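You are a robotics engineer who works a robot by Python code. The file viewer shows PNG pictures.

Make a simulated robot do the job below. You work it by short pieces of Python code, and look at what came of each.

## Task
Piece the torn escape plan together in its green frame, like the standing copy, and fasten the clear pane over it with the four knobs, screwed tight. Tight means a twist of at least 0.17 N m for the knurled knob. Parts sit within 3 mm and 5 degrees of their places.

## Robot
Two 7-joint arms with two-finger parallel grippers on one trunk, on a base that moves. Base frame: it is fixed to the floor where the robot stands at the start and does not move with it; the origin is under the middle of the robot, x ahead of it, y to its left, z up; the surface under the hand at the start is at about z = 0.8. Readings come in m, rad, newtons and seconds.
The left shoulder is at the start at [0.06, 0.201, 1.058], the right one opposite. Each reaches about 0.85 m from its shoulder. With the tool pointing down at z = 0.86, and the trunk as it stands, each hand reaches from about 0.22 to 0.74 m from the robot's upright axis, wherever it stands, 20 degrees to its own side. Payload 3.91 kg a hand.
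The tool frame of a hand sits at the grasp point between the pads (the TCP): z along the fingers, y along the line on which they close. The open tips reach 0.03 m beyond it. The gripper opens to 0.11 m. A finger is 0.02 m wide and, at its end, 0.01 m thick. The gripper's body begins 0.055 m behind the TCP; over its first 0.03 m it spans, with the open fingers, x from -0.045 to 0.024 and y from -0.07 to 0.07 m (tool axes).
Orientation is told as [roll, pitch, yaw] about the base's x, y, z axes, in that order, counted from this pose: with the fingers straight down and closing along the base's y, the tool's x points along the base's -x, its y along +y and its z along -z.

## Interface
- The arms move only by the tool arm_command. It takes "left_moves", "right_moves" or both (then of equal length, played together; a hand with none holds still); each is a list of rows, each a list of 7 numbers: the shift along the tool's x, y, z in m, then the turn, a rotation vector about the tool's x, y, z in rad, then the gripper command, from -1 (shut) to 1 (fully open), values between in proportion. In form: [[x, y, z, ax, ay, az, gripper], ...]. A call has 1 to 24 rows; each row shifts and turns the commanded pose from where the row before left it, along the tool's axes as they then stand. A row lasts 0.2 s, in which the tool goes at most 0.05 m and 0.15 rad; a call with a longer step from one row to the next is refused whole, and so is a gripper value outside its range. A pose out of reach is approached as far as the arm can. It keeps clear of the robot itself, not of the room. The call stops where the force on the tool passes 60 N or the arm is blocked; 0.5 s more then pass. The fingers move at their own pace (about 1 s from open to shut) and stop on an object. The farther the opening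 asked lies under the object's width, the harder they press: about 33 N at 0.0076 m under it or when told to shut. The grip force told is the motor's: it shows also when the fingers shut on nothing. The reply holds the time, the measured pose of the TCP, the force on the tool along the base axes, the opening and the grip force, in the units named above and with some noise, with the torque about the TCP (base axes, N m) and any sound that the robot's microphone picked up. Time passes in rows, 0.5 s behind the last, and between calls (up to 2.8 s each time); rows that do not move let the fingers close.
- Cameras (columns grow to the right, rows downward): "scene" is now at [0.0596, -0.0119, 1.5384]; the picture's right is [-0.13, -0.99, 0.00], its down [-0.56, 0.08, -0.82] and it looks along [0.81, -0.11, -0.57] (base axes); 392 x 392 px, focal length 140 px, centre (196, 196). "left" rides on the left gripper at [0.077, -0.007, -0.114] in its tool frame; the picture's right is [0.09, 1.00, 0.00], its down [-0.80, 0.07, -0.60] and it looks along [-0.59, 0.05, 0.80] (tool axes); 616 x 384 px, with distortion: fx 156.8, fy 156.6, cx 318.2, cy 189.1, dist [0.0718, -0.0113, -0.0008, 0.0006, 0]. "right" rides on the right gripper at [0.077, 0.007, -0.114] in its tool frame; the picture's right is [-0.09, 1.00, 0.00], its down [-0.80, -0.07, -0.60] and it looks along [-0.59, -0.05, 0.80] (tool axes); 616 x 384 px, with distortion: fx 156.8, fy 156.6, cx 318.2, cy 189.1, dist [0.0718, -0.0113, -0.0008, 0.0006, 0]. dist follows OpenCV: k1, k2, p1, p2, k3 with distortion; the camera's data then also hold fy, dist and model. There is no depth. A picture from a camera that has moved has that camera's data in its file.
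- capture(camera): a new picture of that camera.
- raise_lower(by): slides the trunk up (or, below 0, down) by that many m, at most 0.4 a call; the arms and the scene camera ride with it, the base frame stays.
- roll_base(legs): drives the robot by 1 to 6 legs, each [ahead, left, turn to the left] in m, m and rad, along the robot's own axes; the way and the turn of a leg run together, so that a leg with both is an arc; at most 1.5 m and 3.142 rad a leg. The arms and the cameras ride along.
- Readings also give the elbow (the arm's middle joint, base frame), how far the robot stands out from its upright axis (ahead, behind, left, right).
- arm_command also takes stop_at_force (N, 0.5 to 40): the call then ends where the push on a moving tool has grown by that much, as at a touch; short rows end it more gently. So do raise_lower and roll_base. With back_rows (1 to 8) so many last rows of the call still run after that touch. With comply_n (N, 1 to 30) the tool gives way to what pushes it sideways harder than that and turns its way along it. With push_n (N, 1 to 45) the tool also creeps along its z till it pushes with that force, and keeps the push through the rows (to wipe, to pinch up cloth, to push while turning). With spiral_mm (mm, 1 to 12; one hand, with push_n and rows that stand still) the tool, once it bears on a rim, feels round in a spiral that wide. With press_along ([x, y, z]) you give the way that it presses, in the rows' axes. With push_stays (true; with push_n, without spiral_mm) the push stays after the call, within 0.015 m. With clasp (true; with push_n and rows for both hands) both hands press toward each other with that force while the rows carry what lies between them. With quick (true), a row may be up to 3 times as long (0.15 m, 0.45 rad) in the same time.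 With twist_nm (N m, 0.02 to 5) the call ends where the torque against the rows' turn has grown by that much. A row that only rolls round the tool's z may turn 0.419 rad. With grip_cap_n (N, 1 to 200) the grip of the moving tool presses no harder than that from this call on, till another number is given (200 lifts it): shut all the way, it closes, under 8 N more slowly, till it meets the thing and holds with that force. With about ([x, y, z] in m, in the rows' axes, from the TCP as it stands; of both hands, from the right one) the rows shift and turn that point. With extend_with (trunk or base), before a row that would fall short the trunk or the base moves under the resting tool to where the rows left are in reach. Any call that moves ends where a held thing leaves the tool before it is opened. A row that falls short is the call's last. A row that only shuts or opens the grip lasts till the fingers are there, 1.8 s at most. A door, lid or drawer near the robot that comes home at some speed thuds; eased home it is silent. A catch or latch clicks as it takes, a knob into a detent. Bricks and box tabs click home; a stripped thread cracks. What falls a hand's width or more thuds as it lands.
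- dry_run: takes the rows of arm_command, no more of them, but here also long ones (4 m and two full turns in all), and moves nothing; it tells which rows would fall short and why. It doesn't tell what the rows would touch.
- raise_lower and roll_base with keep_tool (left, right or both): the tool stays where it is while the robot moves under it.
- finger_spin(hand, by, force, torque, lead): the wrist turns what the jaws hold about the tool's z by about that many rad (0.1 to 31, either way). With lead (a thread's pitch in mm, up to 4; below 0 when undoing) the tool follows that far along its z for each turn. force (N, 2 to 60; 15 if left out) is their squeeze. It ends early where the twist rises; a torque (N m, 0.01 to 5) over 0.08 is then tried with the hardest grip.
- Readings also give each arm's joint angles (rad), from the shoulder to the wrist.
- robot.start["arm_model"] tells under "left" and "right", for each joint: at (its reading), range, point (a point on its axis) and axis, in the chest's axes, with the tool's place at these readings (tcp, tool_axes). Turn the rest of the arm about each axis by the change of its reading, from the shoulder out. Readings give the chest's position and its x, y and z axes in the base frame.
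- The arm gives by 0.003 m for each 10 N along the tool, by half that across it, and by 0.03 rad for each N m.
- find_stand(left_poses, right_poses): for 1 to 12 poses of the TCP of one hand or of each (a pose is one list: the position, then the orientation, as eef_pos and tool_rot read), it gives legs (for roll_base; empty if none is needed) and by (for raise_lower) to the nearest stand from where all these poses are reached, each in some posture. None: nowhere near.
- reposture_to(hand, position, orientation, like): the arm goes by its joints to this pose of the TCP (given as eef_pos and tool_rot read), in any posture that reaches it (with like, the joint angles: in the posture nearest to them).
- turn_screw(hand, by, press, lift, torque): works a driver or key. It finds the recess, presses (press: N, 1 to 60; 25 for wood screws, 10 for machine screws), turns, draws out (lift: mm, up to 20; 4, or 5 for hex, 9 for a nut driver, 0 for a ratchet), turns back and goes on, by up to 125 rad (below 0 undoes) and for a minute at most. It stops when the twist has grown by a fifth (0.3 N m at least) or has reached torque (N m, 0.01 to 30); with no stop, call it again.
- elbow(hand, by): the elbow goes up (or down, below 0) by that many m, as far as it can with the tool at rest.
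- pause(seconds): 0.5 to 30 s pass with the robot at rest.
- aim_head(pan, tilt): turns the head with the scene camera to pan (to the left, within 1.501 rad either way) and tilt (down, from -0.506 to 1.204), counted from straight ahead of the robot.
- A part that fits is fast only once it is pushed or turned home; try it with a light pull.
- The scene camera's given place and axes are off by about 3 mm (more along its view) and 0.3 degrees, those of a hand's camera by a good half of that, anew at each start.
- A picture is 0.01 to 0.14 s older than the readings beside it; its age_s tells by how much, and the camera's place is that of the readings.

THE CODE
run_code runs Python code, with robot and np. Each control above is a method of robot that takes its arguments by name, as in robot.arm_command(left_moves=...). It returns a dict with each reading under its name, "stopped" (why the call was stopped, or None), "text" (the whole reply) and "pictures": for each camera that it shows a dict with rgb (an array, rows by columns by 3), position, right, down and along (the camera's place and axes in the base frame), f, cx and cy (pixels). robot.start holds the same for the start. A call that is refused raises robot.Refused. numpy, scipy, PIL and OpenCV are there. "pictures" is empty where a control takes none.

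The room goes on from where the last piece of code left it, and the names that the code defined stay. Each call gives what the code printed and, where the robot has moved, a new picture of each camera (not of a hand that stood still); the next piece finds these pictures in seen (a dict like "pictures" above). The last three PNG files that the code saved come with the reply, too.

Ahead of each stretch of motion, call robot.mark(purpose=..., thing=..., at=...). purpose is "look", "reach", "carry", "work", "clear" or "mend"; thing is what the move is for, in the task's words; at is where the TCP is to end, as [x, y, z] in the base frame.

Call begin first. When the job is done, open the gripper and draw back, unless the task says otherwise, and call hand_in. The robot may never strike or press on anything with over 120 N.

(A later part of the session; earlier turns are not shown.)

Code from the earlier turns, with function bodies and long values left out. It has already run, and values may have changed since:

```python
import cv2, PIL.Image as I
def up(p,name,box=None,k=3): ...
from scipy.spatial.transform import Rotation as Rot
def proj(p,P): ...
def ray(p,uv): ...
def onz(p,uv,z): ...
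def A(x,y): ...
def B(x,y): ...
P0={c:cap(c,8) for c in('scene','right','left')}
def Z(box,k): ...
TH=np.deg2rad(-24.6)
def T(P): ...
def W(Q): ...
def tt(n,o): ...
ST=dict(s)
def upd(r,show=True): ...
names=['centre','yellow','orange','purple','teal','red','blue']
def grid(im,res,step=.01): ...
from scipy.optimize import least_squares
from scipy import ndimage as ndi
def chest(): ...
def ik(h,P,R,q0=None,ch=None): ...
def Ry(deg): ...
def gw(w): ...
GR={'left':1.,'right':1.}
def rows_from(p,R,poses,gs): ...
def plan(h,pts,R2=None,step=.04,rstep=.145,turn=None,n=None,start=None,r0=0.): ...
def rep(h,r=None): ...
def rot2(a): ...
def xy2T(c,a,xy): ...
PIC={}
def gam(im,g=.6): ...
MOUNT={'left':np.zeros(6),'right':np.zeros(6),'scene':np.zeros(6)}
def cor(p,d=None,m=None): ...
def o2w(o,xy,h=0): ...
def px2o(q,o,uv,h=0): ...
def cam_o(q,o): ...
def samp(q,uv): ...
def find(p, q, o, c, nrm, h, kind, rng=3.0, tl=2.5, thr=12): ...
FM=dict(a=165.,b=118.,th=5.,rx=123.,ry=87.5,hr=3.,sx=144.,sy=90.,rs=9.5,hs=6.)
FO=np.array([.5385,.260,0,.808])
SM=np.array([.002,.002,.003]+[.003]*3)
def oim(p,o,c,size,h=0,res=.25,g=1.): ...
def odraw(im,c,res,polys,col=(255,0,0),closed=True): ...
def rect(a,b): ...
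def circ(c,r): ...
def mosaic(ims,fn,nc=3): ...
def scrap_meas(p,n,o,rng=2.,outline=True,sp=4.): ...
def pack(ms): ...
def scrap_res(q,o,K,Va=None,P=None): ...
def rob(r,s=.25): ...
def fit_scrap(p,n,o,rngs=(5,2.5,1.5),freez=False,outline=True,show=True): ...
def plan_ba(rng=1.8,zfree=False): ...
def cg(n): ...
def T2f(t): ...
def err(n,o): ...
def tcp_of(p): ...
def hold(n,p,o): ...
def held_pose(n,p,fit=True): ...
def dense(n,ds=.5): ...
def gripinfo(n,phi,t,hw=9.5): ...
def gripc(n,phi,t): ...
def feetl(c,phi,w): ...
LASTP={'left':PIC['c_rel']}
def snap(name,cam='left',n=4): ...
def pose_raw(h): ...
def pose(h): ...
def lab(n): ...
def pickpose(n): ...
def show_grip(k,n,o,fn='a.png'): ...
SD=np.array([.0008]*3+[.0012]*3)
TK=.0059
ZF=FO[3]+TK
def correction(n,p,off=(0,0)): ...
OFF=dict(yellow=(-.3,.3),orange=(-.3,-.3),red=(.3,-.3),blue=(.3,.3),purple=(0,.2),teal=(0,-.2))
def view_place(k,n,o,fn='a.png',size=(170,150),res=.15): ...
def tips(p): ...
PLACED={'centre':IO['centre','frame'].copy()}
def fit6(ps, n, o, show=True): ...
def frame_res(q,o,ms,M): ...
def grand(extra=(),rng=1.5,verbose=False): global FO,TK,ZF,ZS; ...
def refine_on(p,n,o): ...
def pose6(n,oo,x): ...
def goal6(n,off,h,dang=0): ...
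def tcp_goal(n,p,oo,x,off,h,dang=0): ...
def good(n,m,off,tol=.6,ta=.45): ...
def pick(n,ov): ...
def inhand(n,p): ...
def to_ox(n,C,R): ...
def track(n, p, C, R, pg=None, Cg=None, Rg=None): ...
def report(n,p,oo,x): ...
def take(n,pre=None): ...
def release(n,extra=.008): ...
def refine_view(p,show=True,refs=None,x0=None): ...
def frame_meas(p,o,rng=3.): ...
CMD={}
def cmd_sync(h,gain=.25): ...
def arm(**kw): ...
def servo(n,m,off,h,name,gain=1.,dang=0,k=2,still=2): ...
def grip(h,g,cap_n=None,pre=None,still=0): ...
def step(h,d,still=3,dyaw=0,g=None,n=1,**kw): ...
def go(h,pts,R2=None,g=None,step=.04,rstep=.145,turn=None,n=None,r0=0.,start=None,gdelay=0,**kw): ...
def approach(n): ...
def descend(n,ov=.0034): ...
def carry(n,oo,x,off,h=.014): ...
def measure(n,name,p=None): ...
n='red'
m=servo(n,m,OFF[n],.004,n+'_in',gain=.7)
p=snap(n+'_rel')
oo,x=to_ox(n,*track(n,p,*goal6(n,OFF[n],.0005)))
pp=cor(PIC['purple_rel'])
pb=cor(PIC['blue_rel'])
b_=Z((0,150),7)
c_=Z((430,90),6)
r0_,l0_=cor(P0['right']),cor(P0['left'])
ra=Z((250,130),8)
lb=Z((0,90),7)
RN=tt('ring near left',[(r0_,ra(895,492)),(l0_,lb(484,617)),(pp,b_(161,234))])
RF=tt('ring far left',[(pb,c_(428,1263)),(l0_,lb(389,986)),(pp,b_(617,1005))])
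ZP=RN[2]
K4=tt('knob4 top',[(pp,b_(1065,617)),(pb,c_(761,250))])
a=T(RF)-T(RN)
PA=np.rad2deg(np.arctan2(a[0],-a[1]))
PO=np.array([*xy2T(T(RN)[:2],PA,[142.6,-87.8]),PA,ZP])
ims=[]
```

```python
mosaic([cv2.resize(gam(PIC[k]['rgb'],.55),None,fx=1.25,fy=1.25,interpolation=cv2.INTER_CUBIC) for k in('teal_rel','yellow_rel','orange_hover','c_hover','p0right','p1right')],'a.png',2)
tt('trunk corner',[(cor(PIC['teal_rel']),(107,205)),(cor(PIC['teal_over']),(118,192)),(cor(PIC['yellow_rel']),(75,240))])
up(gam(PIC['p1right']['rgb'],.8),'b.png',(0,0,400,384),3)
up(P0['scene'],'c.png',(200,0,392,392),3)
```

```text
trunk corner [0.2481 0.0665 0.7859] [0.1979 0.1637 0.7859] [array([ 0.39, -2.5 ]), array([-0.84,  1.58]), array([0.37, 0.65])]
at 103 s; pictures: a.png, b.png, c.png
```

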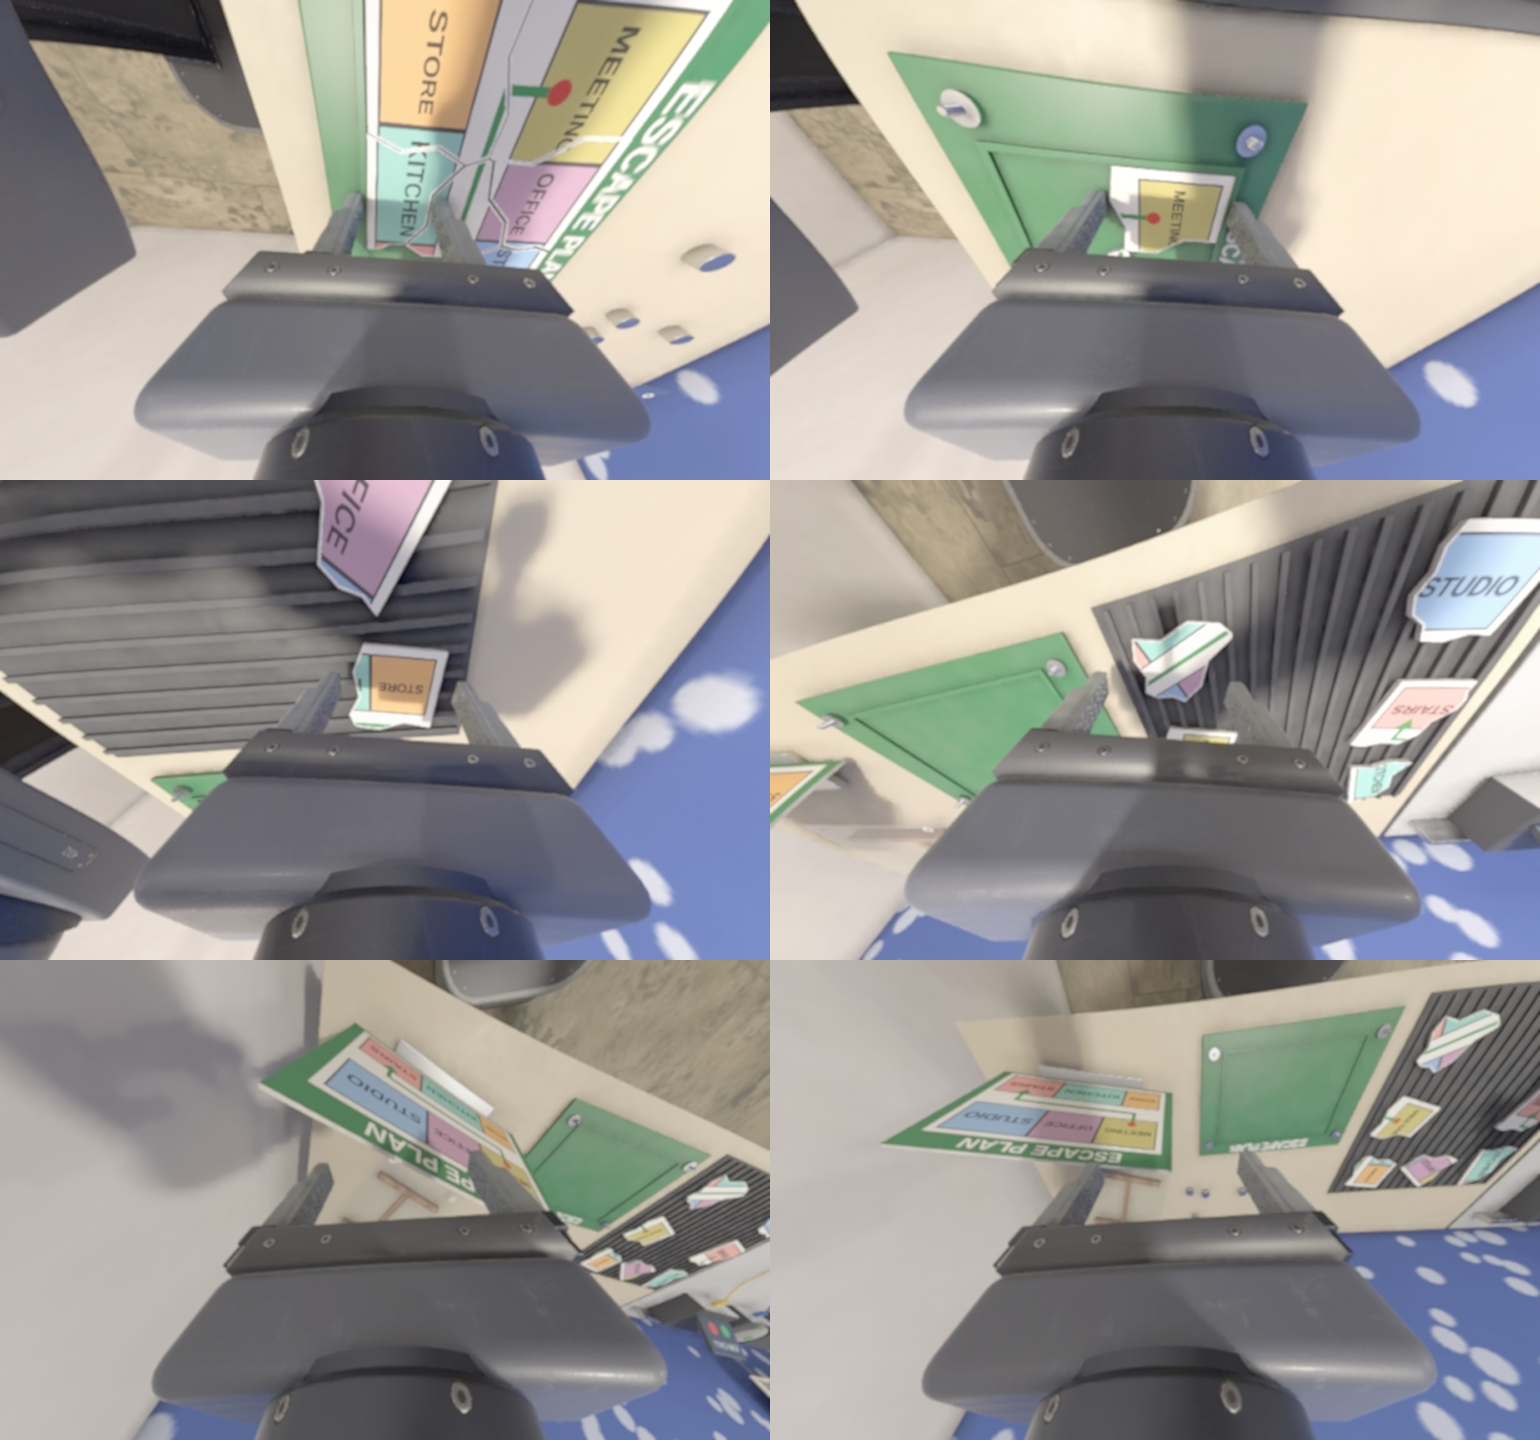

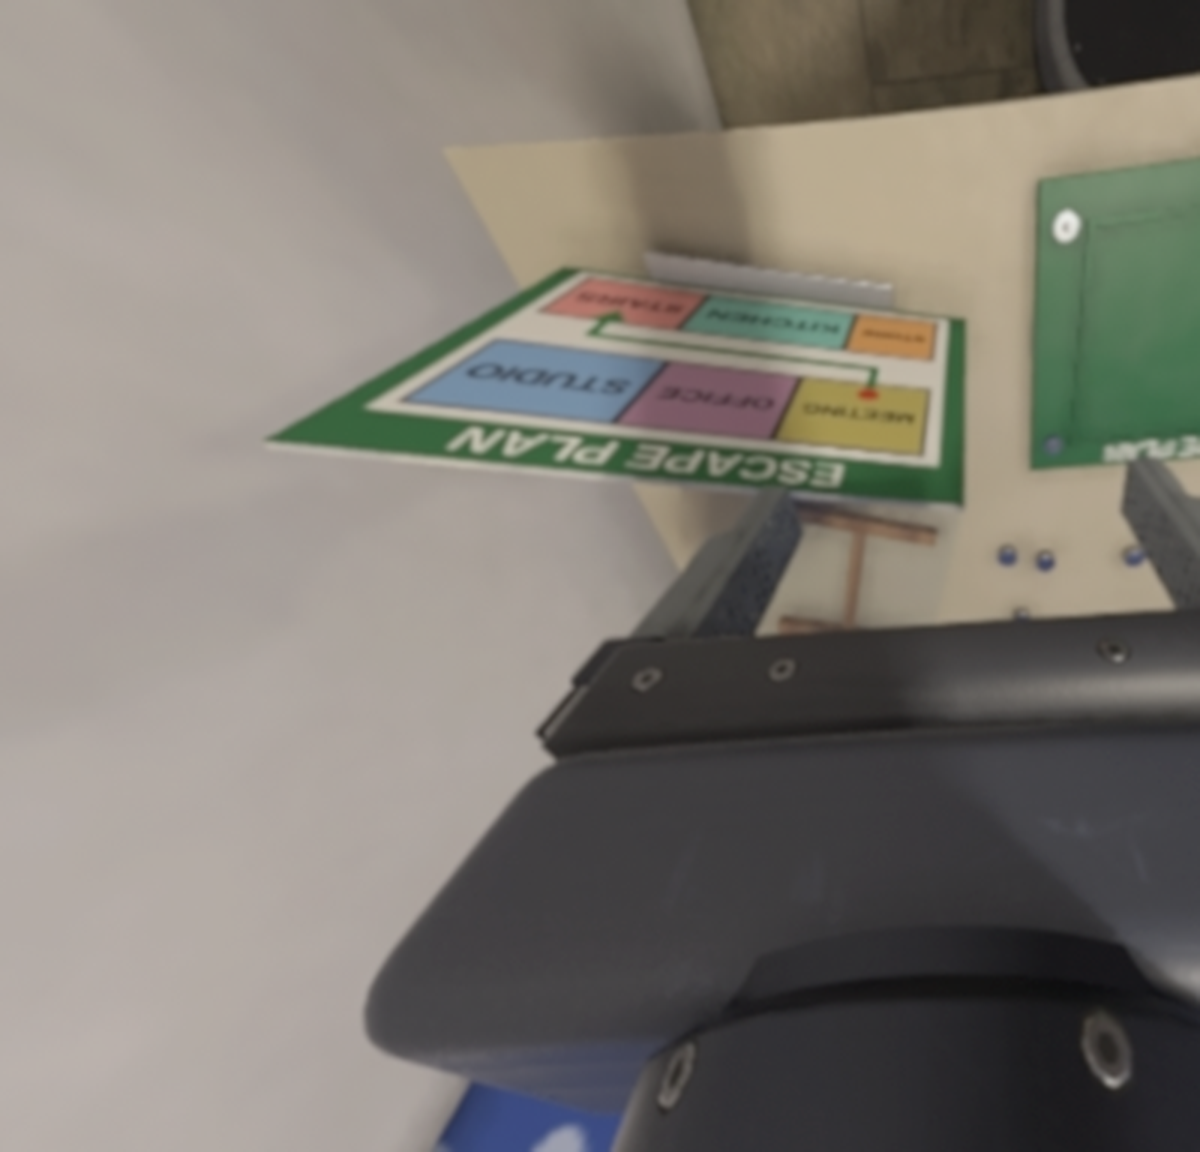

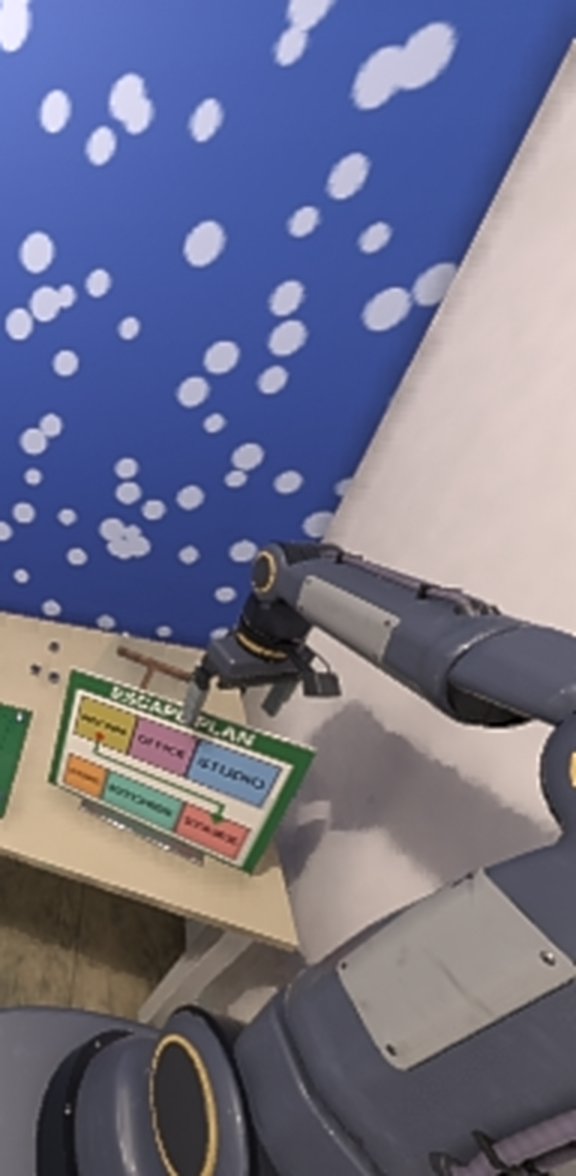

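```python
r1_=cor(PIC['p1right']);b_=Z((0,0),3)
print('floor line',T(onz(r1_,b_(688,2),0)),T(onz(r1_,b_(722,126),0)),T(onz(cor(PIC['teal_rel']),(200,188),0)))
c_=Z((200,0),3);d_=Z((0,100),4)
def vline(obs):
    A=[];b=[]
    for p,uv in obs:
        d=T(ray(p,uv))[:2];nn=np.array([-d[1],d[0]])/np.linalg.norm(d);A.append(nn);b.append(nn@T(p['position'])[:2])
    return np.linalg.lstsq(np.array(A),np.array(b),rcond=None)[0]
print('wall corner',vline([(P0['scene'],c_(455,268)),(P0['scene'],c_(340,510)),(PIC['s_red'],d_(1305,5)),(PIC['s_red'],d_(1222,205))]))
print('leg',T(onz(P0['scene'],c_(145,1020),0)),T(onz(PIC['s_red'],d_(1112,920),0)))
tt('copy top left',[(r1_,b_(963,505)),(PIC['s_red'],d_(1076,522)),(P0['scene'],A(804,260))])
tt('copy top right',[(r1_,b_(264,441)),(PIC['s_red'],d_(1383,532)),(P0['scene'],A(1293,424)),(cor(P0['right']),B(84,293))])
c_=Z((430,90),6)
for z in(.813,.816,.819):print(z,T(onz(pp,Z((0,150),7)(1065,617),z)),[T(onz(pb,c_(*q_),z)) for q_ in((761,250),(240,771),(574,890))])
PO[2]=72.9;PO[:2]=xy2T(T(RN)[:2],72.9,[142.6,-87.8])
def hand_pose(po,side,gap=0.,xs=-15,lean=5,camin=False,tipbelow=.012):
    # side +1: left hand at pane +y edge; finger side face touches the edge
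    C=o2w(po,[xs,side*114.]);out=(o2w(po,[xs,side*1114.])-C);a=np.deg2rad(lean)
    z=-np.cos(a)*np.array([0,0,1.])-np.sin(a)*out;xo=np.cos(a)*out-np.sin(a)*np.array([0,0,1.])
    x=-xo if camin else xo;R=np.array([x,np.cross(z,x),z]).T
    return C+out*gap+xo*.01-z*(.03-tipbelow),R
def chest_at(F,L,hd,z): return W([F,L,z]),Rot.from_rotvec([0,0,TH+np.deg2rad(hd)]).as_matrix()
CP=np.array([W([.497+.058*u-.05*v,-.294+.324*u,1.055-.25*v]) for u in np.linspace(0,1,30) for v in np.linspace(0,1,10)])
def segd(a,b,P): t=np.clip((P-a)@(b-a)/((b-a)@(b-a)),0,1);return np.linalg.norm(a+t[:,None]*(b-a)-P,axis=1).min()
def chk(h,P,R,ch,q0):
    q,e,pts=ik(h,P,R,q0,ch);return q,e,T(pts[3]),min(segd(pts[1],pts[3],CP),segd(pts[3],pts[5],CP),segd(pts[5],P,CP)),pts
qL0=[-.4,1.3,.2,.9,-.5,1.1,0];qR0=[0,1.3,0,.9,-.4,1.1,0]
for st in[(.16,.15,-15,1.14),(.2,.15,-15,1.14),(.2,.2,-15,1.14),(.2,.15,-20,1.14),(.2,.1,-10,1.14),(.2,.15,-15,1.11)]:
    print(st)
    for h,sd,ci,q0 in(('left',1,False,qL0),('right',-1,True,qR0)):
        q,e,el,dc,_=chk(h,*hand_pose(PO,sd,.01,camin=ci),chest_at(*st),q0);print('  ',h,q.round(2),round(e,4),el,round(dc,3))
```

```text
floor line [ 0.1342 -0.3985  0.    ] [ 0.2818 -0.4018  0.    ] [-0.3361 -0.4264  0.    ]
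wall corner [ 0.9912 -0.4137]
leg [ 0.4276 -0.2958  0.    ] [ 0.4028 -0.2893  0.    ]
copy top left [ 0.5166 -0.2062  1.0521] [0.5556 0.0275 1.0521] [array([-0.02,  0.18]), array([0.04, 0.33]), array([ 0.07, -0.24])]
copy top right [ 0.3301 -0.4756  1.0529] [ 0.4982 -0.295   1.0529] [array([-3.08,  0.39]), array([-0.52,  0.34]), array([-0.34,  0.02]), array([-1.44,  0.24])]
0.813 [0.7671 0.0659 0.813 ] [array([0.7804, 0.2202, 0.813 ]), array([0.7784, 0.1134, 0.813 ]), array([0.8695, 0.0844, 0.813 ])]
0.816 [0.7621 0.0697 0.816 ] [array([0.7762, 0.2208, 0.816 ]), array([0.7743, 0.1162, 0.816 ]), array([0.8635, 0.0878, 0.816 ])]
0.819 [0.7571 0.0736 0.819 ] [array([0.7721, 0.2214, 0.819 ]), array([0.7701, 0.119 , 0.819 ]), array([0.8576, 0.0911, 0.819 ])]
(0.16, 0.15, -15, 1.14)
   left [-0.11  1.61  0.34  0.42 -0.64  1.23 -1.24] 0.0 [0.5828 0.2045 1.1417] 0.165
   right [ 0.06  1.35 -0.25  0.72 -0.02  1.04  1.51] 0.0 [ 0.4717 -0.1863  1.2025] 0.105
(0.2, 0.15, -15, 1.14)
   left [-0.09  1.46  0.33  0.78 -0.68  1.06 -1.09] 0.0 [0.6282 0.2283 1.1847] 0.202
   right [ 0.04  1.23 -0.29  0.99  0.01  0.89  1.47] 0.0 [ 0.4992 -0.1905  1.242 ] 0.134
(0.2, 0.2, -15, 1.14)
   left [-0.19  1.6   0.33  0.52 -0.65  1.17 -1.11] 0.0 [0.6125 0.2318 1.1539] 0.191
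   right [ 0.14  1.26 -0.27  0.85 -0.    0.98  1.4 ] 0.0 [ 0.493  -0.1657  1.2222] 0.121
(0.2, 0.15, -20, 1.14)
   left [ 0.01  1.37  0.31  0.91 -0.69  1.   -1.04] 0.0 [0.6443 0.2304 1.2015] 0.213
   right [-0.03  1.31 -0.26  0.88 -0.02  0.96  1.49] 0.0 [ 0.486  -0.1902  1.2254] 0.122
(0.2, 0.1, -10, 1.14)
   left [-0.09  1.45  0.34  0.82 -0.7   1.05 -1.14] 0.0 [0.6194 0.2167 1.1889] 0.196
   right [ 0.01  1.15 -0.33  1.19  0.05  0.77  1.51] 0.0 [ 0.518  -0.2119  1.2685] 0.153
(0.2, 0.15, -15, 1.11)
   left [-0.1   1.4   0.33  0.81 -0.67  1.1  -1.08] 0.0 [0.6261 0.2328 1.1749] 0.201
   right [ 0.02  1.17 -0.29  1.02  0.01  0.93  1.47] 0.0 [ 0.4922 -0.1882  1.2326] 0.127
at 103 s; pictures: none, as the robot has not moved
```

```python
def go2(tg,step=.045,rstep=.145,dry=False,**kw):
    # tg: hand -> dict(pts,R,g,turn,r0)
    for h in tg:
        if h not in CMD:cmd_sync(h)
    pl=lambda h,n=None:plan(h,tg[h]['pts'],tg[h].get('R'),step,rstep,tg[h].get('turn'),n,tg[h].get('start') or CMD[h],tg[h].get('r0',0.))
    n=max(len(pl(h)[2]) for h in tg);rows={}
    for h in tg:
        p,R,out=pl(h,n);g=tg[h].get('g',GR[h]);rows[h+'_moves']=rows_from(p,R,out,[GR[h] if i<tg[h].get('gdelay',0) else g for i in range(n)])
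    if dry:return robot.dry_run(**{k:v[:24] for k,v in rows.items()})['text'],n
    for h in tg:GR[h]=tg[h].get('g',GR[h])
    for i in range(0,n,24):
        r=arm(**{k:v[i:i+24] for k,v in rows.items()},**kw)
        if r['stopped']:break
    for h in tg:rep(h,r if h==list(tg)[-1] else None)
    return r
t=T(pose('left')[0])
tg=dict(left=dict(pts=[W([t[0],t[1],.91]),W([.634,.54,.91])],R=Ry(-92),turn=-91,r0=.08,g=1.,gdelay=2),
        right=dict(pts=[W([.634,.2,1.14])],R=Ry(-92),turn=-92))
print(go2(tg,dry=True))
robot.mark(purpose='reach',thing='clear pane',at=hand_pose(PO,1)[0].tolist())
r=go2(tg)
p=snap('plan_done','right',6);refine_view(p,refs=[])
im=oim(p,FO,[0,0],(350,260),h=TK*1000);I.fromarray(im).save('a.png')
for k in names:
    try:print(k,err(k,fit_scrap(p,k,np.r_[PLACED[k][:3],ZF],(2.5,),outline=False,show=False)))
    except Exception as e:print(k,e)
```

```text
('every row is in reach', 14)
left t 107.0 T [0.6317 0.5402 0.9074] yaw -91.77 z-axis [ 0.0019 -0.0021] w 0.1101 gf 0.1 F [ 0.5 -0.3  0.4] M [-0.04  0.01  0.  ] q [0.091, 0.84, 0.459, 1.529, -0.787, 1.079, -0.89] chest z 1.0576 stop None
right t 107.0 T [0.635  0.2009 1.1385] yaw -91.83 z-axis [-0.0021 -0.0039] w 0.1101 gf 0.1 F [ 0.6  0.5 -0.2] M [ 0.02 -0.02  0.  ] q [-0.195, 0.478, -0.026, 1.168, -0.337, 1.559, 1.794] chest z 1.0576 stop None
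   left joints allow a turn about the tool's z of [2.269, -5.061]
   right joints allow a turn about the tool's z of [1.396, -5.061]
view 106 [73  0  0 33] mad 0.07 [-2.3  0.5 -1.1 -0.2 -2.8 -0.8] {}
centre (array([ 0.4817, -0.1708]), np.float64(-0.2716965085672882))
yellow (array([0.9531, 0.1074]), np.float64(0.09366030343022658))
orange (array([1.027 , 0.4299]), np.float64(-0.2803445339310713))
purple (array([-0.1809,  0.5129]), np.float64(-0.23908040037608203))
teal (array([-0.3354, -0.6075]), np.float64(-0.25945259899694406))
red (array([0.3895, 0.0532]), np.float64(-0.41432363721082766))
blue (array([ 0.2673, -0.5218]), np.float64(-0.01788411871021367))
at 107 s; pictures: scene, right, left, a.png
```

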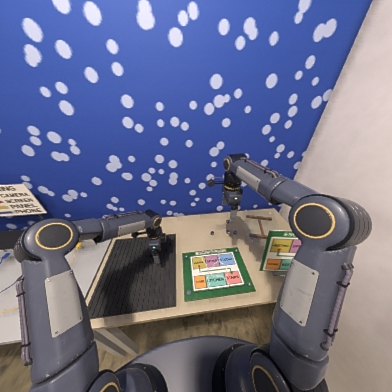

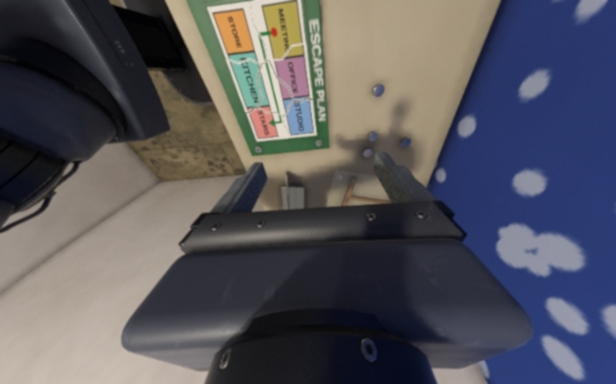

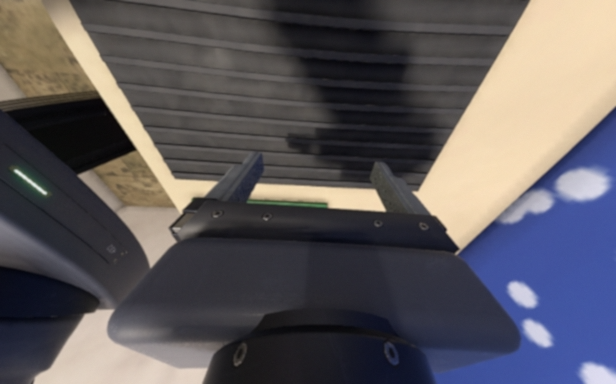

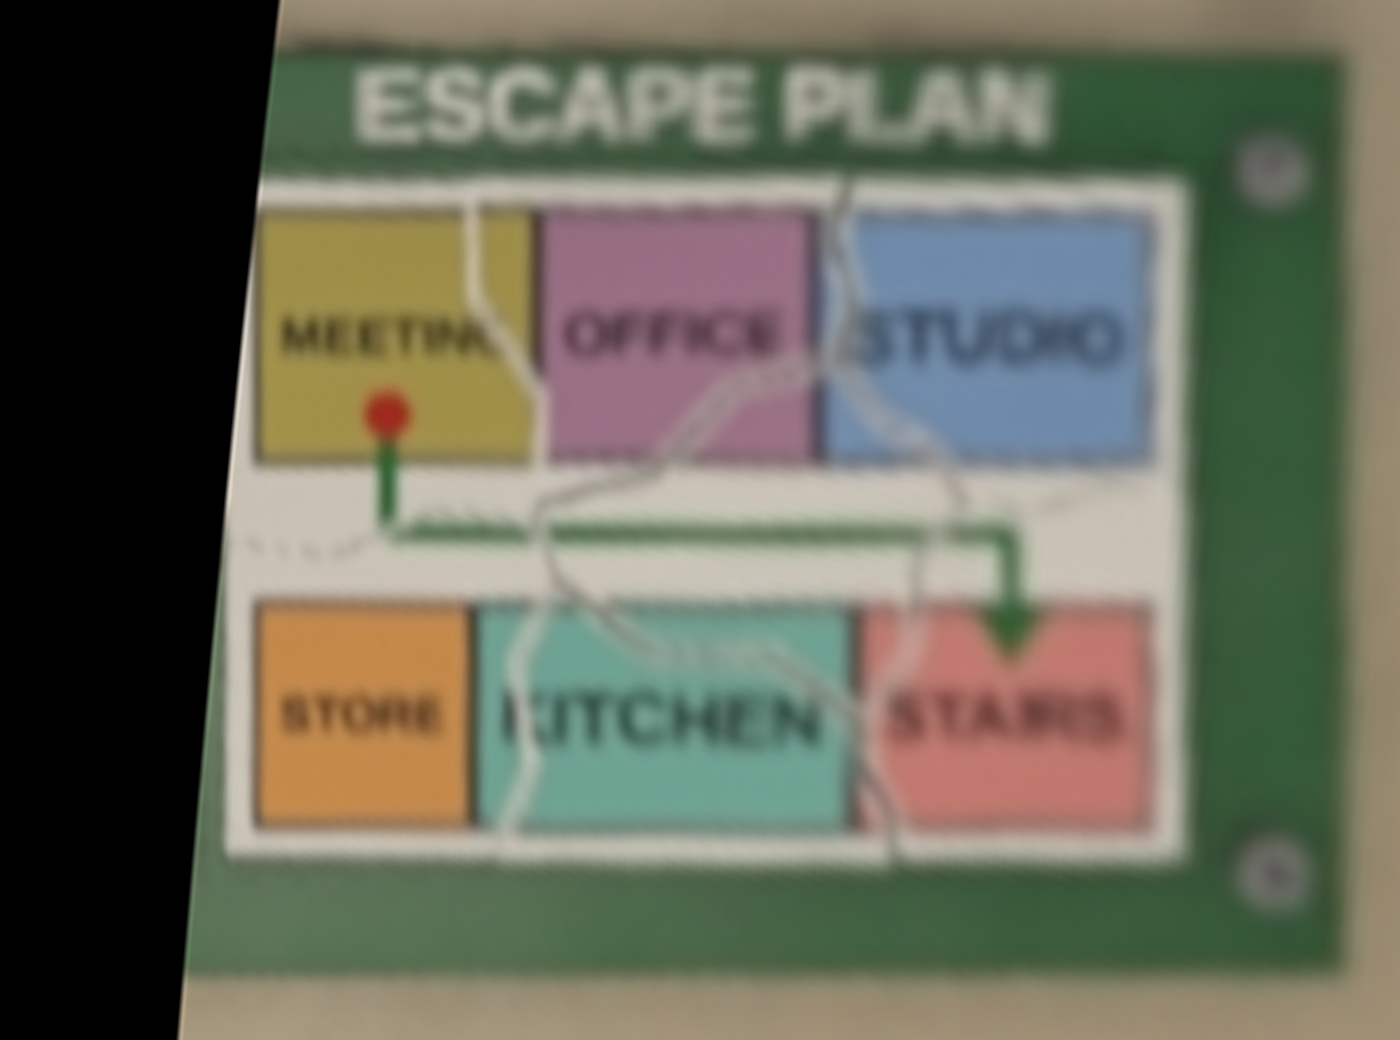

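```python
def base():
    x,y,hd=ST['robot x, y, heading'];return np.array([*T([x,y,0])[:2],np.rad2deg(hd-TH)])
def leg(a,b):
    th=np.deg2rad(b[2]-a[2]);d=rot2(-a[2]-np.rad2deg(th)/2)@(np.array(b[:2])-a[:2]);d=d/np.sinc(th/2/np.pi);return [float(d[0]),float(d[1]),float(th)]
def drive(*ts,**kw):
    a=base();legs=[]
    for b in ts:legs.append(leg(a,np.array(b,float)));a=np.array(b,float)
    r=upd(robot.roll_base(legs=legs,**kw),False);CMD.clear();print('base',base(),r['stands out'],r['stopped']);rep('left');rep('right',r)
    for h in('left','right'):cmd_sync(h)
    return r
robot.mark(purpose='reach',thing='clear pane',at=hand_pose(PO,1)[0].tolist())
r=upd(robot.raise_lower(by=.065),False);print(r['chest position'],r['stopped'])
r=drive((.18,.13,-15))
pl_=snap('pane_l','left',6);pr_=snap('pane_r','right',6)
def pane_polys(): return [circ([i*142.6,j*87.8],8) for i in(1,-1) for j in(1,-1)]+[rect(162.5,114)]
mosaic([odraw(oim(q,PO,[0,0],(400,340),res=.5,g=.8),[0,0],.5,pane_polys()[:4]) for q in(pl_,pr_)],'a.png',2)
```

```text
[0.2778, 0.3337, 1.122] None
base [  0.1773   0.123  -14.2465] [0.592, 0.287, 0.376, 0.349] None
left t 110.3 T [0.7158 0.1091 0.9739] yaw -106.32 z-axis [0.0018 0.0026] w 0.1101 gf 0.0 F [ 1.1 -0.4  0.7] M [ 0.09  0.01 -0.03] q [0.098, 0.84, 0.468, 1.532, -0.794, 1.082, -0.885] chest z 1.122 stop None
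right t 110.3 T [ 0.6303 -0.2191  1.2032] yaw -106.38 z-axis [-0.0019  0.0006] w 0.1101 gf 0.1 F [ 0.1 -0.4  0. ] M [ 0.09  0.02 -0.04] q [-0.187, 0.475, -0.007, 1.175, -0.346, 1.559, 1.803] chest z 1.122 stop None
at 110 s; pictures: scene, right, left, a.png
```

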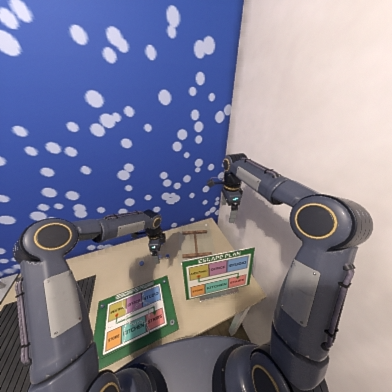

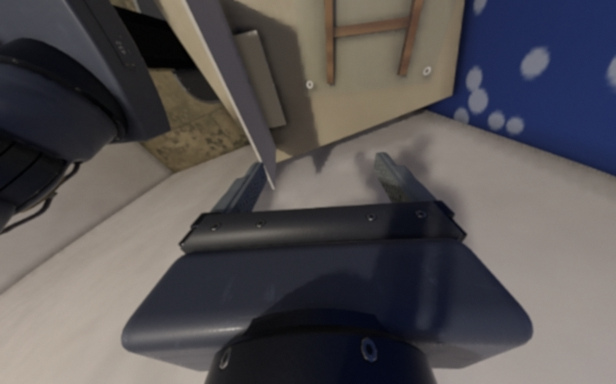

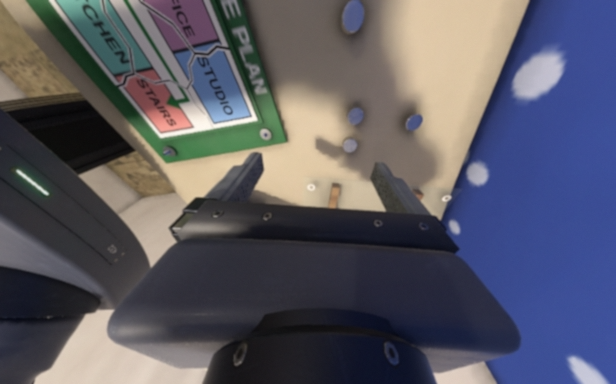

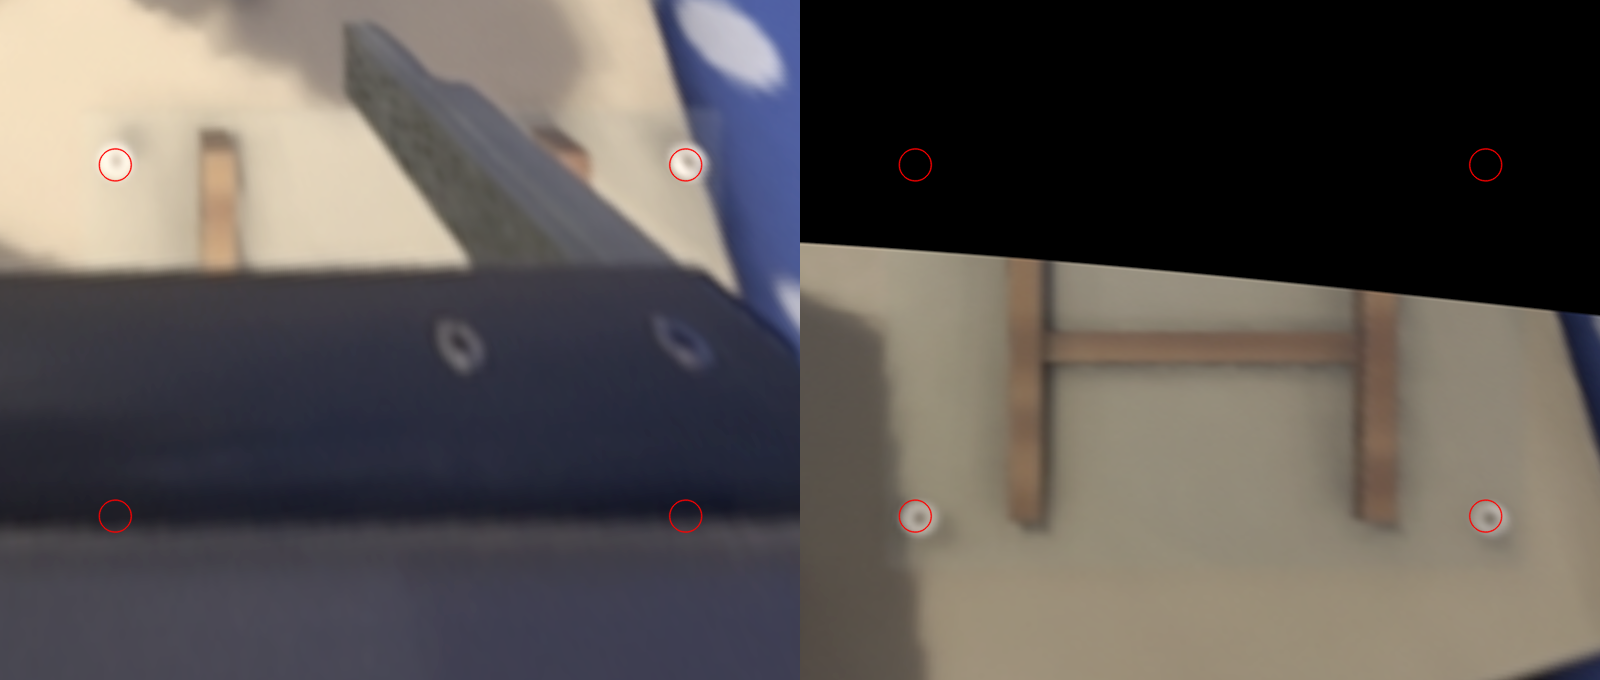

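```python
PO[:2]=xy2T(PO[:2],PO[2],[1.2,.5])
def hp(h,gap,up_=0.,po=None):
    P,R=hand_pose(PO if po is None else po,1 if h=='left' else -1,gap,xs=-12,camin=(h=='right'),tipbelow=.013);return P+[0,0,up_],R
tg=dict(left=dict(pts=[hp('left',.02,.07)[0],hp('left',.009,.028)[0]],R=hp('left',0)[1]),
        right=dict(pts=[W([.725,-.245,1.09]),hp('right',.009,.028)[0]],R=hp('right',0)[1]))
for h in tg:
    q=ST[h+'_joint angles'];ds=[]
    for P,R in plan(h,tg[h]['pts'],tg[h]['R'])[2]+[hp(h,0)]:
        q,e,el,dc,_=chk(h,P,R,chest(),q);ds.append((round(e,4),round(dc,3)))
    print(h,q.round(2),el,max(d[0] for d in ds),[float(d[1]) for d in ds])
txt=go2(tg,step=.04,dry=True);print(txt)
if 'every row' in txt[0]:
    r=go2(tg,step=.04);print(T(r['left_elbow']),T(r['right_elbow']))
    pl_=snap('pane_l2','left',6);pr_=snap('pane_r2','right',6)
    mosaic([odraw(oim(q,PO,c,(380,130),res=.25,g=.8),c,.25,pane_polys()) for q,c in((pl_,[0,110]),(pr_,[0,-100]))],'a.png',1)
```

```text
left [-0.03  1.46  0.46  0.72 -0.8   1.15 -1.11] [0.6151 0.2189 1.16  ] 0.0 [0.187, 0.206, 0.229, 0.224, 0.207, 0.201, 0.187]
right [ 0.09  1.22 -0.01  0.96 -0.31  0.95  1.7 ] [ 0.4794 -0.2327  1.2206] 0.0 [0.188, 0.187, 0.192, 0.2, 0.209, 0.216, 0.209, 0.185, 0.161, 0.143, 0.136, 0.12]
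('every row is in reach', 11)
left t 113.5 T [0.8154 0.0054 0.8699] yaw -106.93 z-axis [-0.0227 -0.0881] w 0.1101 gf 0.1 F [-0.1 -0.4  0.7] M [ 0.01 -0.   -0.03] q [-0.033, 1.382, 0.447, 0.789, -0.773, 1.162, -1.103] chest z 1.1225 stop None
right t 113.5 T [ 0.7384 -0.2512  0.8702] yaw -107.26 z-axis [0.029  0.0767] w 0.1101 gf 0.0 F [-0.2  0.7 -0.7] M [ 0.02 -0.04  0.01] q [0.086, 1.152, -0.019, 0.984, -0.3, 0.99, 1.691] chest z 1.1225 stop None
   left joints allow a turn about the tool's z of [1.92, -4.363]
   right joints allow a turn about the tool's z of [1.745, -4.887]
[0.6106 0.2337 1.1862] [ 0.4692 -0.233   1.2455]
at 114 s; pictures: scene, right, left, a.png
```

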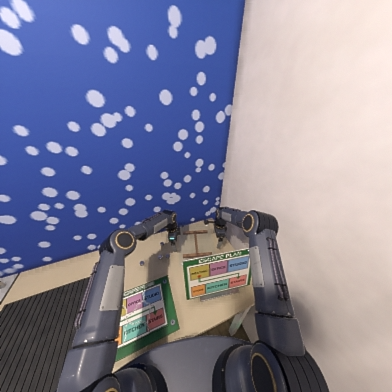

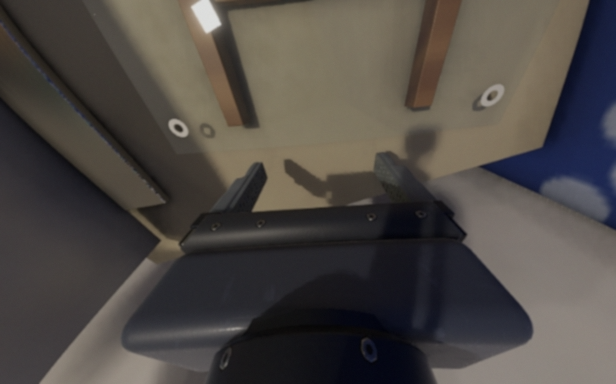

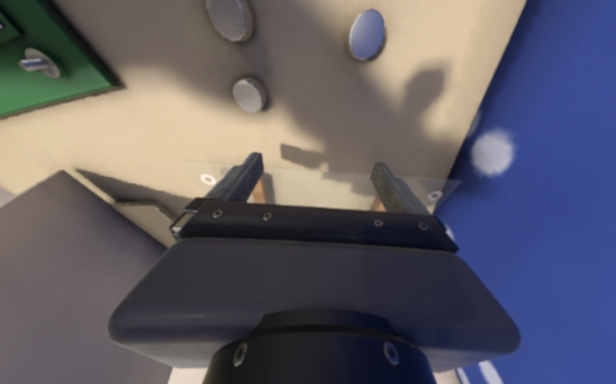

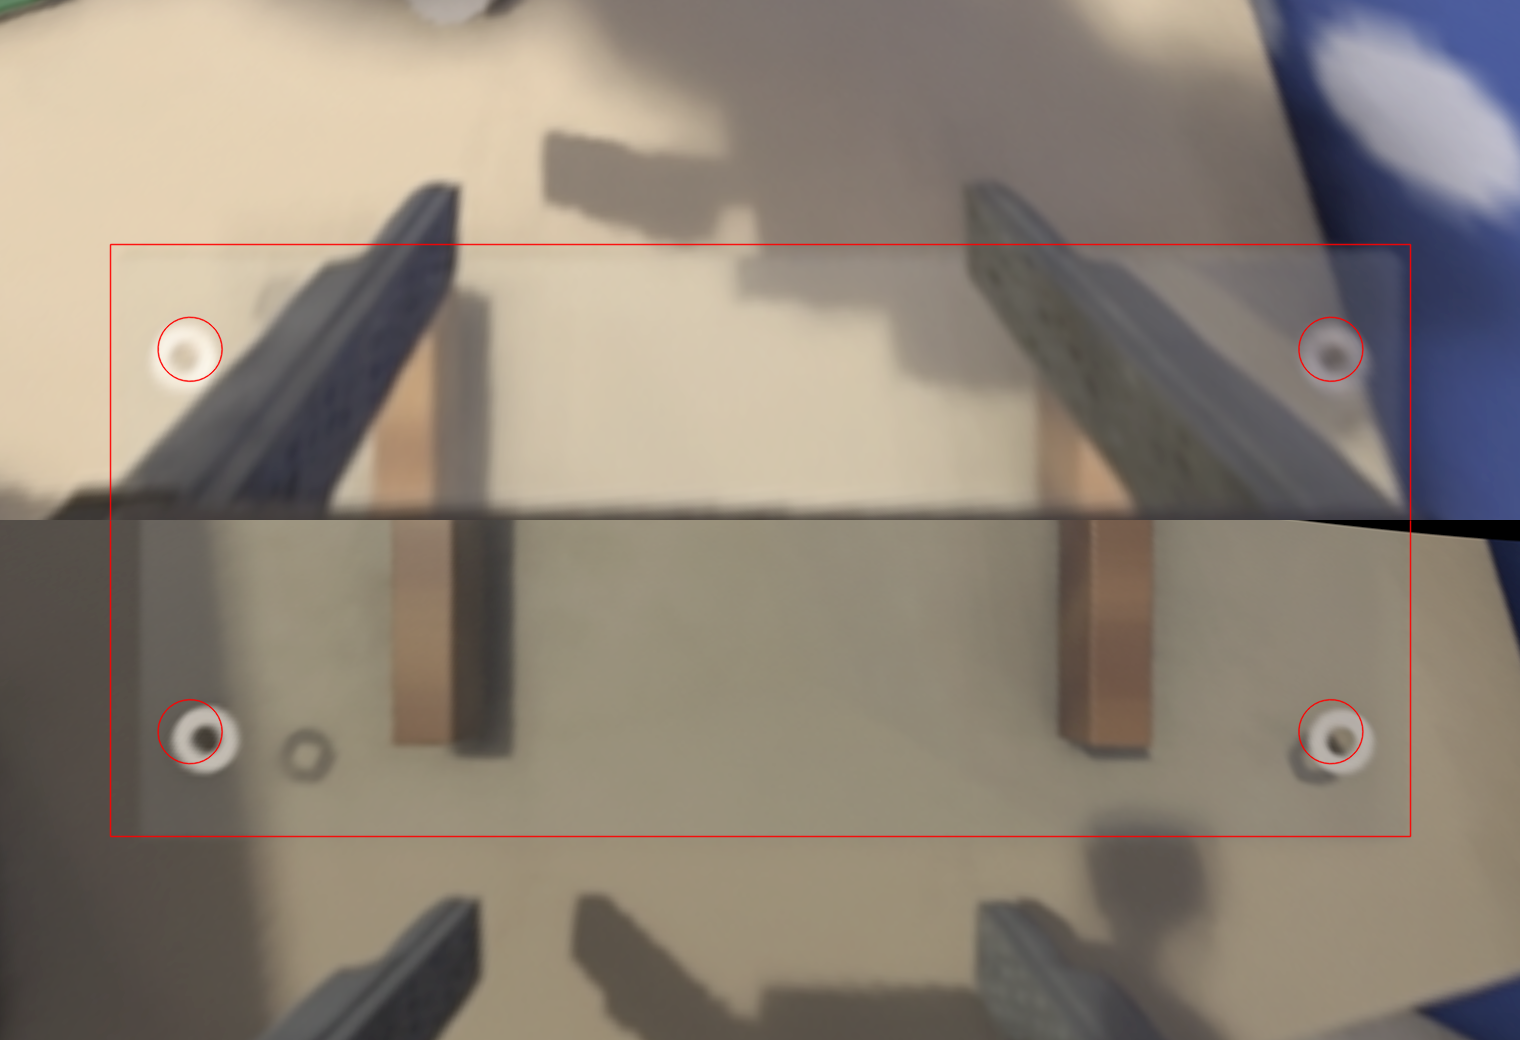

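```python
HX,HY=142.7,87.9
def ring(p,o,c,search=7.,res=.2):
    # centre of a white ring near local point c; returns its pixel
    q=cor(p);g=np.arange(-13-search,13.01+search,res);X,Y=np.meshgrid(g,g)
    uv=proj(q,o2w(o,np.stack([X+c[0],Y+c[1]],-1)));v=samp(q,uv);v=np.log(v.min(-1)+10).astype(np.float32)
    t=np.arange(-11,11.01,res);r=np.hypot(*np.meshgrid(t,t));K=ndi.gaussian_filter(((r>3.7)&(r<8.2)).astype(np.float32),3)
    sc_=cv2.matchTemplate(v,K,cv2.TM_CCOEFF_NORMED,mask=(r<10.5).astype(np.float32));j,i=np.unravel_index(np.nanargmax(sc_),sc_.shape)
    cc=np.array([g[i]+11+c[0],g[j]+11+c[1]]);pts=[]
    for a in np.arange(0,6.28,.2):
        nn=np.array([np.cos(a),np.sin(a)]);f=find(p,q,o,cc+nn*8.2,nn,0,'down',1.2,.8,thr=3)
        if f:pts.append([*px2o(q,o,f[0]),f[1]])
    pts=np.array(pts);rr=8.
    if len(pts)>14:
        s_=least_squares(lambda x:np.hypot(*(pts[:,:2]-x[:2]).T)-x[2]-.4*pts[:,2],[*cc,8],loss='cauchy',f_scale=.2);cc=s_.x[:2];rr=s_.x[2]
    return proj(q,o2w(o,cc)),cc,float(sc_[j,i]),rr,len(pts)
RO=[]
for k,cs in dict(pane_l=[(-1,1),(1,1)],pane_l2=[(-1,1),(1,1)],pane_r=[(-1,-1),(1,-1)],pane_r2=[(-1,-1),(1,-1)],purple_rel=[(-1,1)],purple_over=[(-1,1)],plan_done=[(-1,1)]).items():
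    for c in cs:
        c=np.array(c)*[HX,HY];z=ring(PIC[k],PO,c);print(k,c,(z[1]-c).round(1),np.round(z[2:],2))
        if z[2]>.5:RO.append((k,c,z[0]))
def pane_ba(fviews):
    global PO
    vs=sorted({k for k,_,_ in RO}|set(fviews));fms={k:frame_meas(PIC[k],FO,3.) for k in fviews}
    def f(x):
        po=PO+x[:4]*[.001,.001,.5,.001];mt=dict(left=MOUNT['left'],right=x[4:10]*SM);qs={k:cor(PIC[k],x[10+6*i:16+6*i]*SD,mt[PIC[k]['cam']]) for i,k in enumerate(vs)}
        return np.concatenate([(proj(qs[k],o2w(po,c))-uv)/.12 for k,c,uv in RO]+[rob(frame_res(qs[k],FO,m_,FM),.4) for k,m_ in fms.items()]+[x[4:]])
    x0=np.concatenate([np.zeros(4),MOUNT['right']/SM]+[PIC[k].get('d',np.zeros(6))/SD for k in vs]);r=least_squares(f,x0);x=r.x
    PO=PO+x[:4]*[.001,.001,.5,.001];MOUNT['right']=x[4:10]*SM
    for i,k in enumerate(vs):PIC[k]['d']=x[10+6*i:16+6*i]*SD;print(k,(PIC[k]['d']*1000).round(1))
    print(PO,MOUNT['right'],(r.fun[:2*len(RO)]*.12).round(2))
pane_ba(['p0right','p1right','plan_done','pane_l','pane_l2','purple_rel','purple_over'])
for h in('left','right'):
    tp,tR=pose(h);print(h,np.array([-(T(tp)[1]-PO[1]),T(tp)[0]-PO[0]])@rot2(PO[2])*1000,tp-pose_raw(h)[0])
    q=cor(LASTP[h]);print('tips px',proj(q,tp+np.array([[.01,.055,.03],[.01,-.055,.03]])@tR.T))
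def enh(im): 
    g=im.astype(np.float32);g=np.log(g+10);g=g-cv2.GaussianBlur(g,(0,0),30);return np.clip(128+g*700,0,255).astype(np.uint8)
mosaic([odraw(enh(oim(q,PO,c,(380,130),res=.25)),c,.25,pane_polys()[:4]+[np.array([[i*159,j*112.5]]) for i in(1,-1) for j in(1,-1)]) for q,c in((pl_,[0,110]),(pr_,[0,-100]))],'a.png',1)
up(gam(pr_['rgb']),'b.png',(200,130,440,220),6)
```

```text
pane_l [-142.7   87.9] [-0.8  1.2] [ 0.87  7.88 32.  ]
pane_l [142.7  87.9] [0.4 1.4] [ 0.75  8.08 31.  ]
pane_l2 [-142.7   87.9] [-1.1 -2.4] [ 0.9   7.86 15.  ]
pane_l2 [142.7  87.9] [ 0.6 -2.9] [ 0.75  8.12 20.  ]
pane_r [-142.7  -87.9] [ 1.  -1.5] [ 0.89  7.9  32.  ]
pane_r [142.7 -87.9] [ 1.  -1.8] [ 0.88  7.77 32.  ]
pane_r2 [-142.7  -87.9] [ 4.  -1.9] [ 0.94  7.69 32.  ]
pane_r2 [142.7 -87.9] [ 2.5 -2.3] [ 0.91  7.65 32.  ]
purple_rel [-142.7   87.9] [-0.6 -0.3] [ 0.92  7.75 32.  ]
purple_over [-142.7   87.9] [-0.4 -0.4] [ 0.93  7.76 32.  ]
plan_done [-142.7   87.9] [-2.   0.2] [ 0.71  8.34 32.  ]
p0right [ 1.   0.9  0.6 -0.6 -0.6  1.1]
p1right [ 1.7 -0.3  0.5  0.2  2.   0.1]
pane_l [-0.2  1.1  0.9 -0.4 -1.4  0.1]
pane_l2 [-0.4 -1.4 -0.8  0.8  0.3 -0.9]
pane_r [ 0.2 -0.4 -0.1  0.4  0.3 -0.2]
pane_r2 [-2.1 -0.7 -0.5  0.2 -0.9 -1.2]
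plan_done [-0.7  0.4 -0.6 -0.7 -0.8  0.2]
purple_over [ 0.4 -1.3 -1.1  0.4 -0.  -0. ]
purple_rel [-0.   0.2  0.4  0.1  0.1 -0.8]
[ 0.7878 -0.1266 72.875   0.824 ] [-0.0001 -0.0005 -0.     -0.0024 -0.0003 -0.0002] [ 0.17  0.01 -0.11  0.08 -0.03 -0.05  0.03 -0.04  0.02  0.01 -0.01 -0.03
 -0.02  0.02 -0.02 -0.03 -0.01 -0.   -0.01 -0.02  0.15  0.1 ]
left [-12.1927 134.2123] [ 0.0002 -0.0003 -0.0002]
tips px [[374.4574 160.4887]
 [263.1123 151.4955]]
right [ -10.4625 -134.158 ] [-0.0003 -0.0004  0.0002]
tips px [[374.226  152.5772]
 [262.6118 161.7371]]
at 114 s; pictures: a.png, b.png
```

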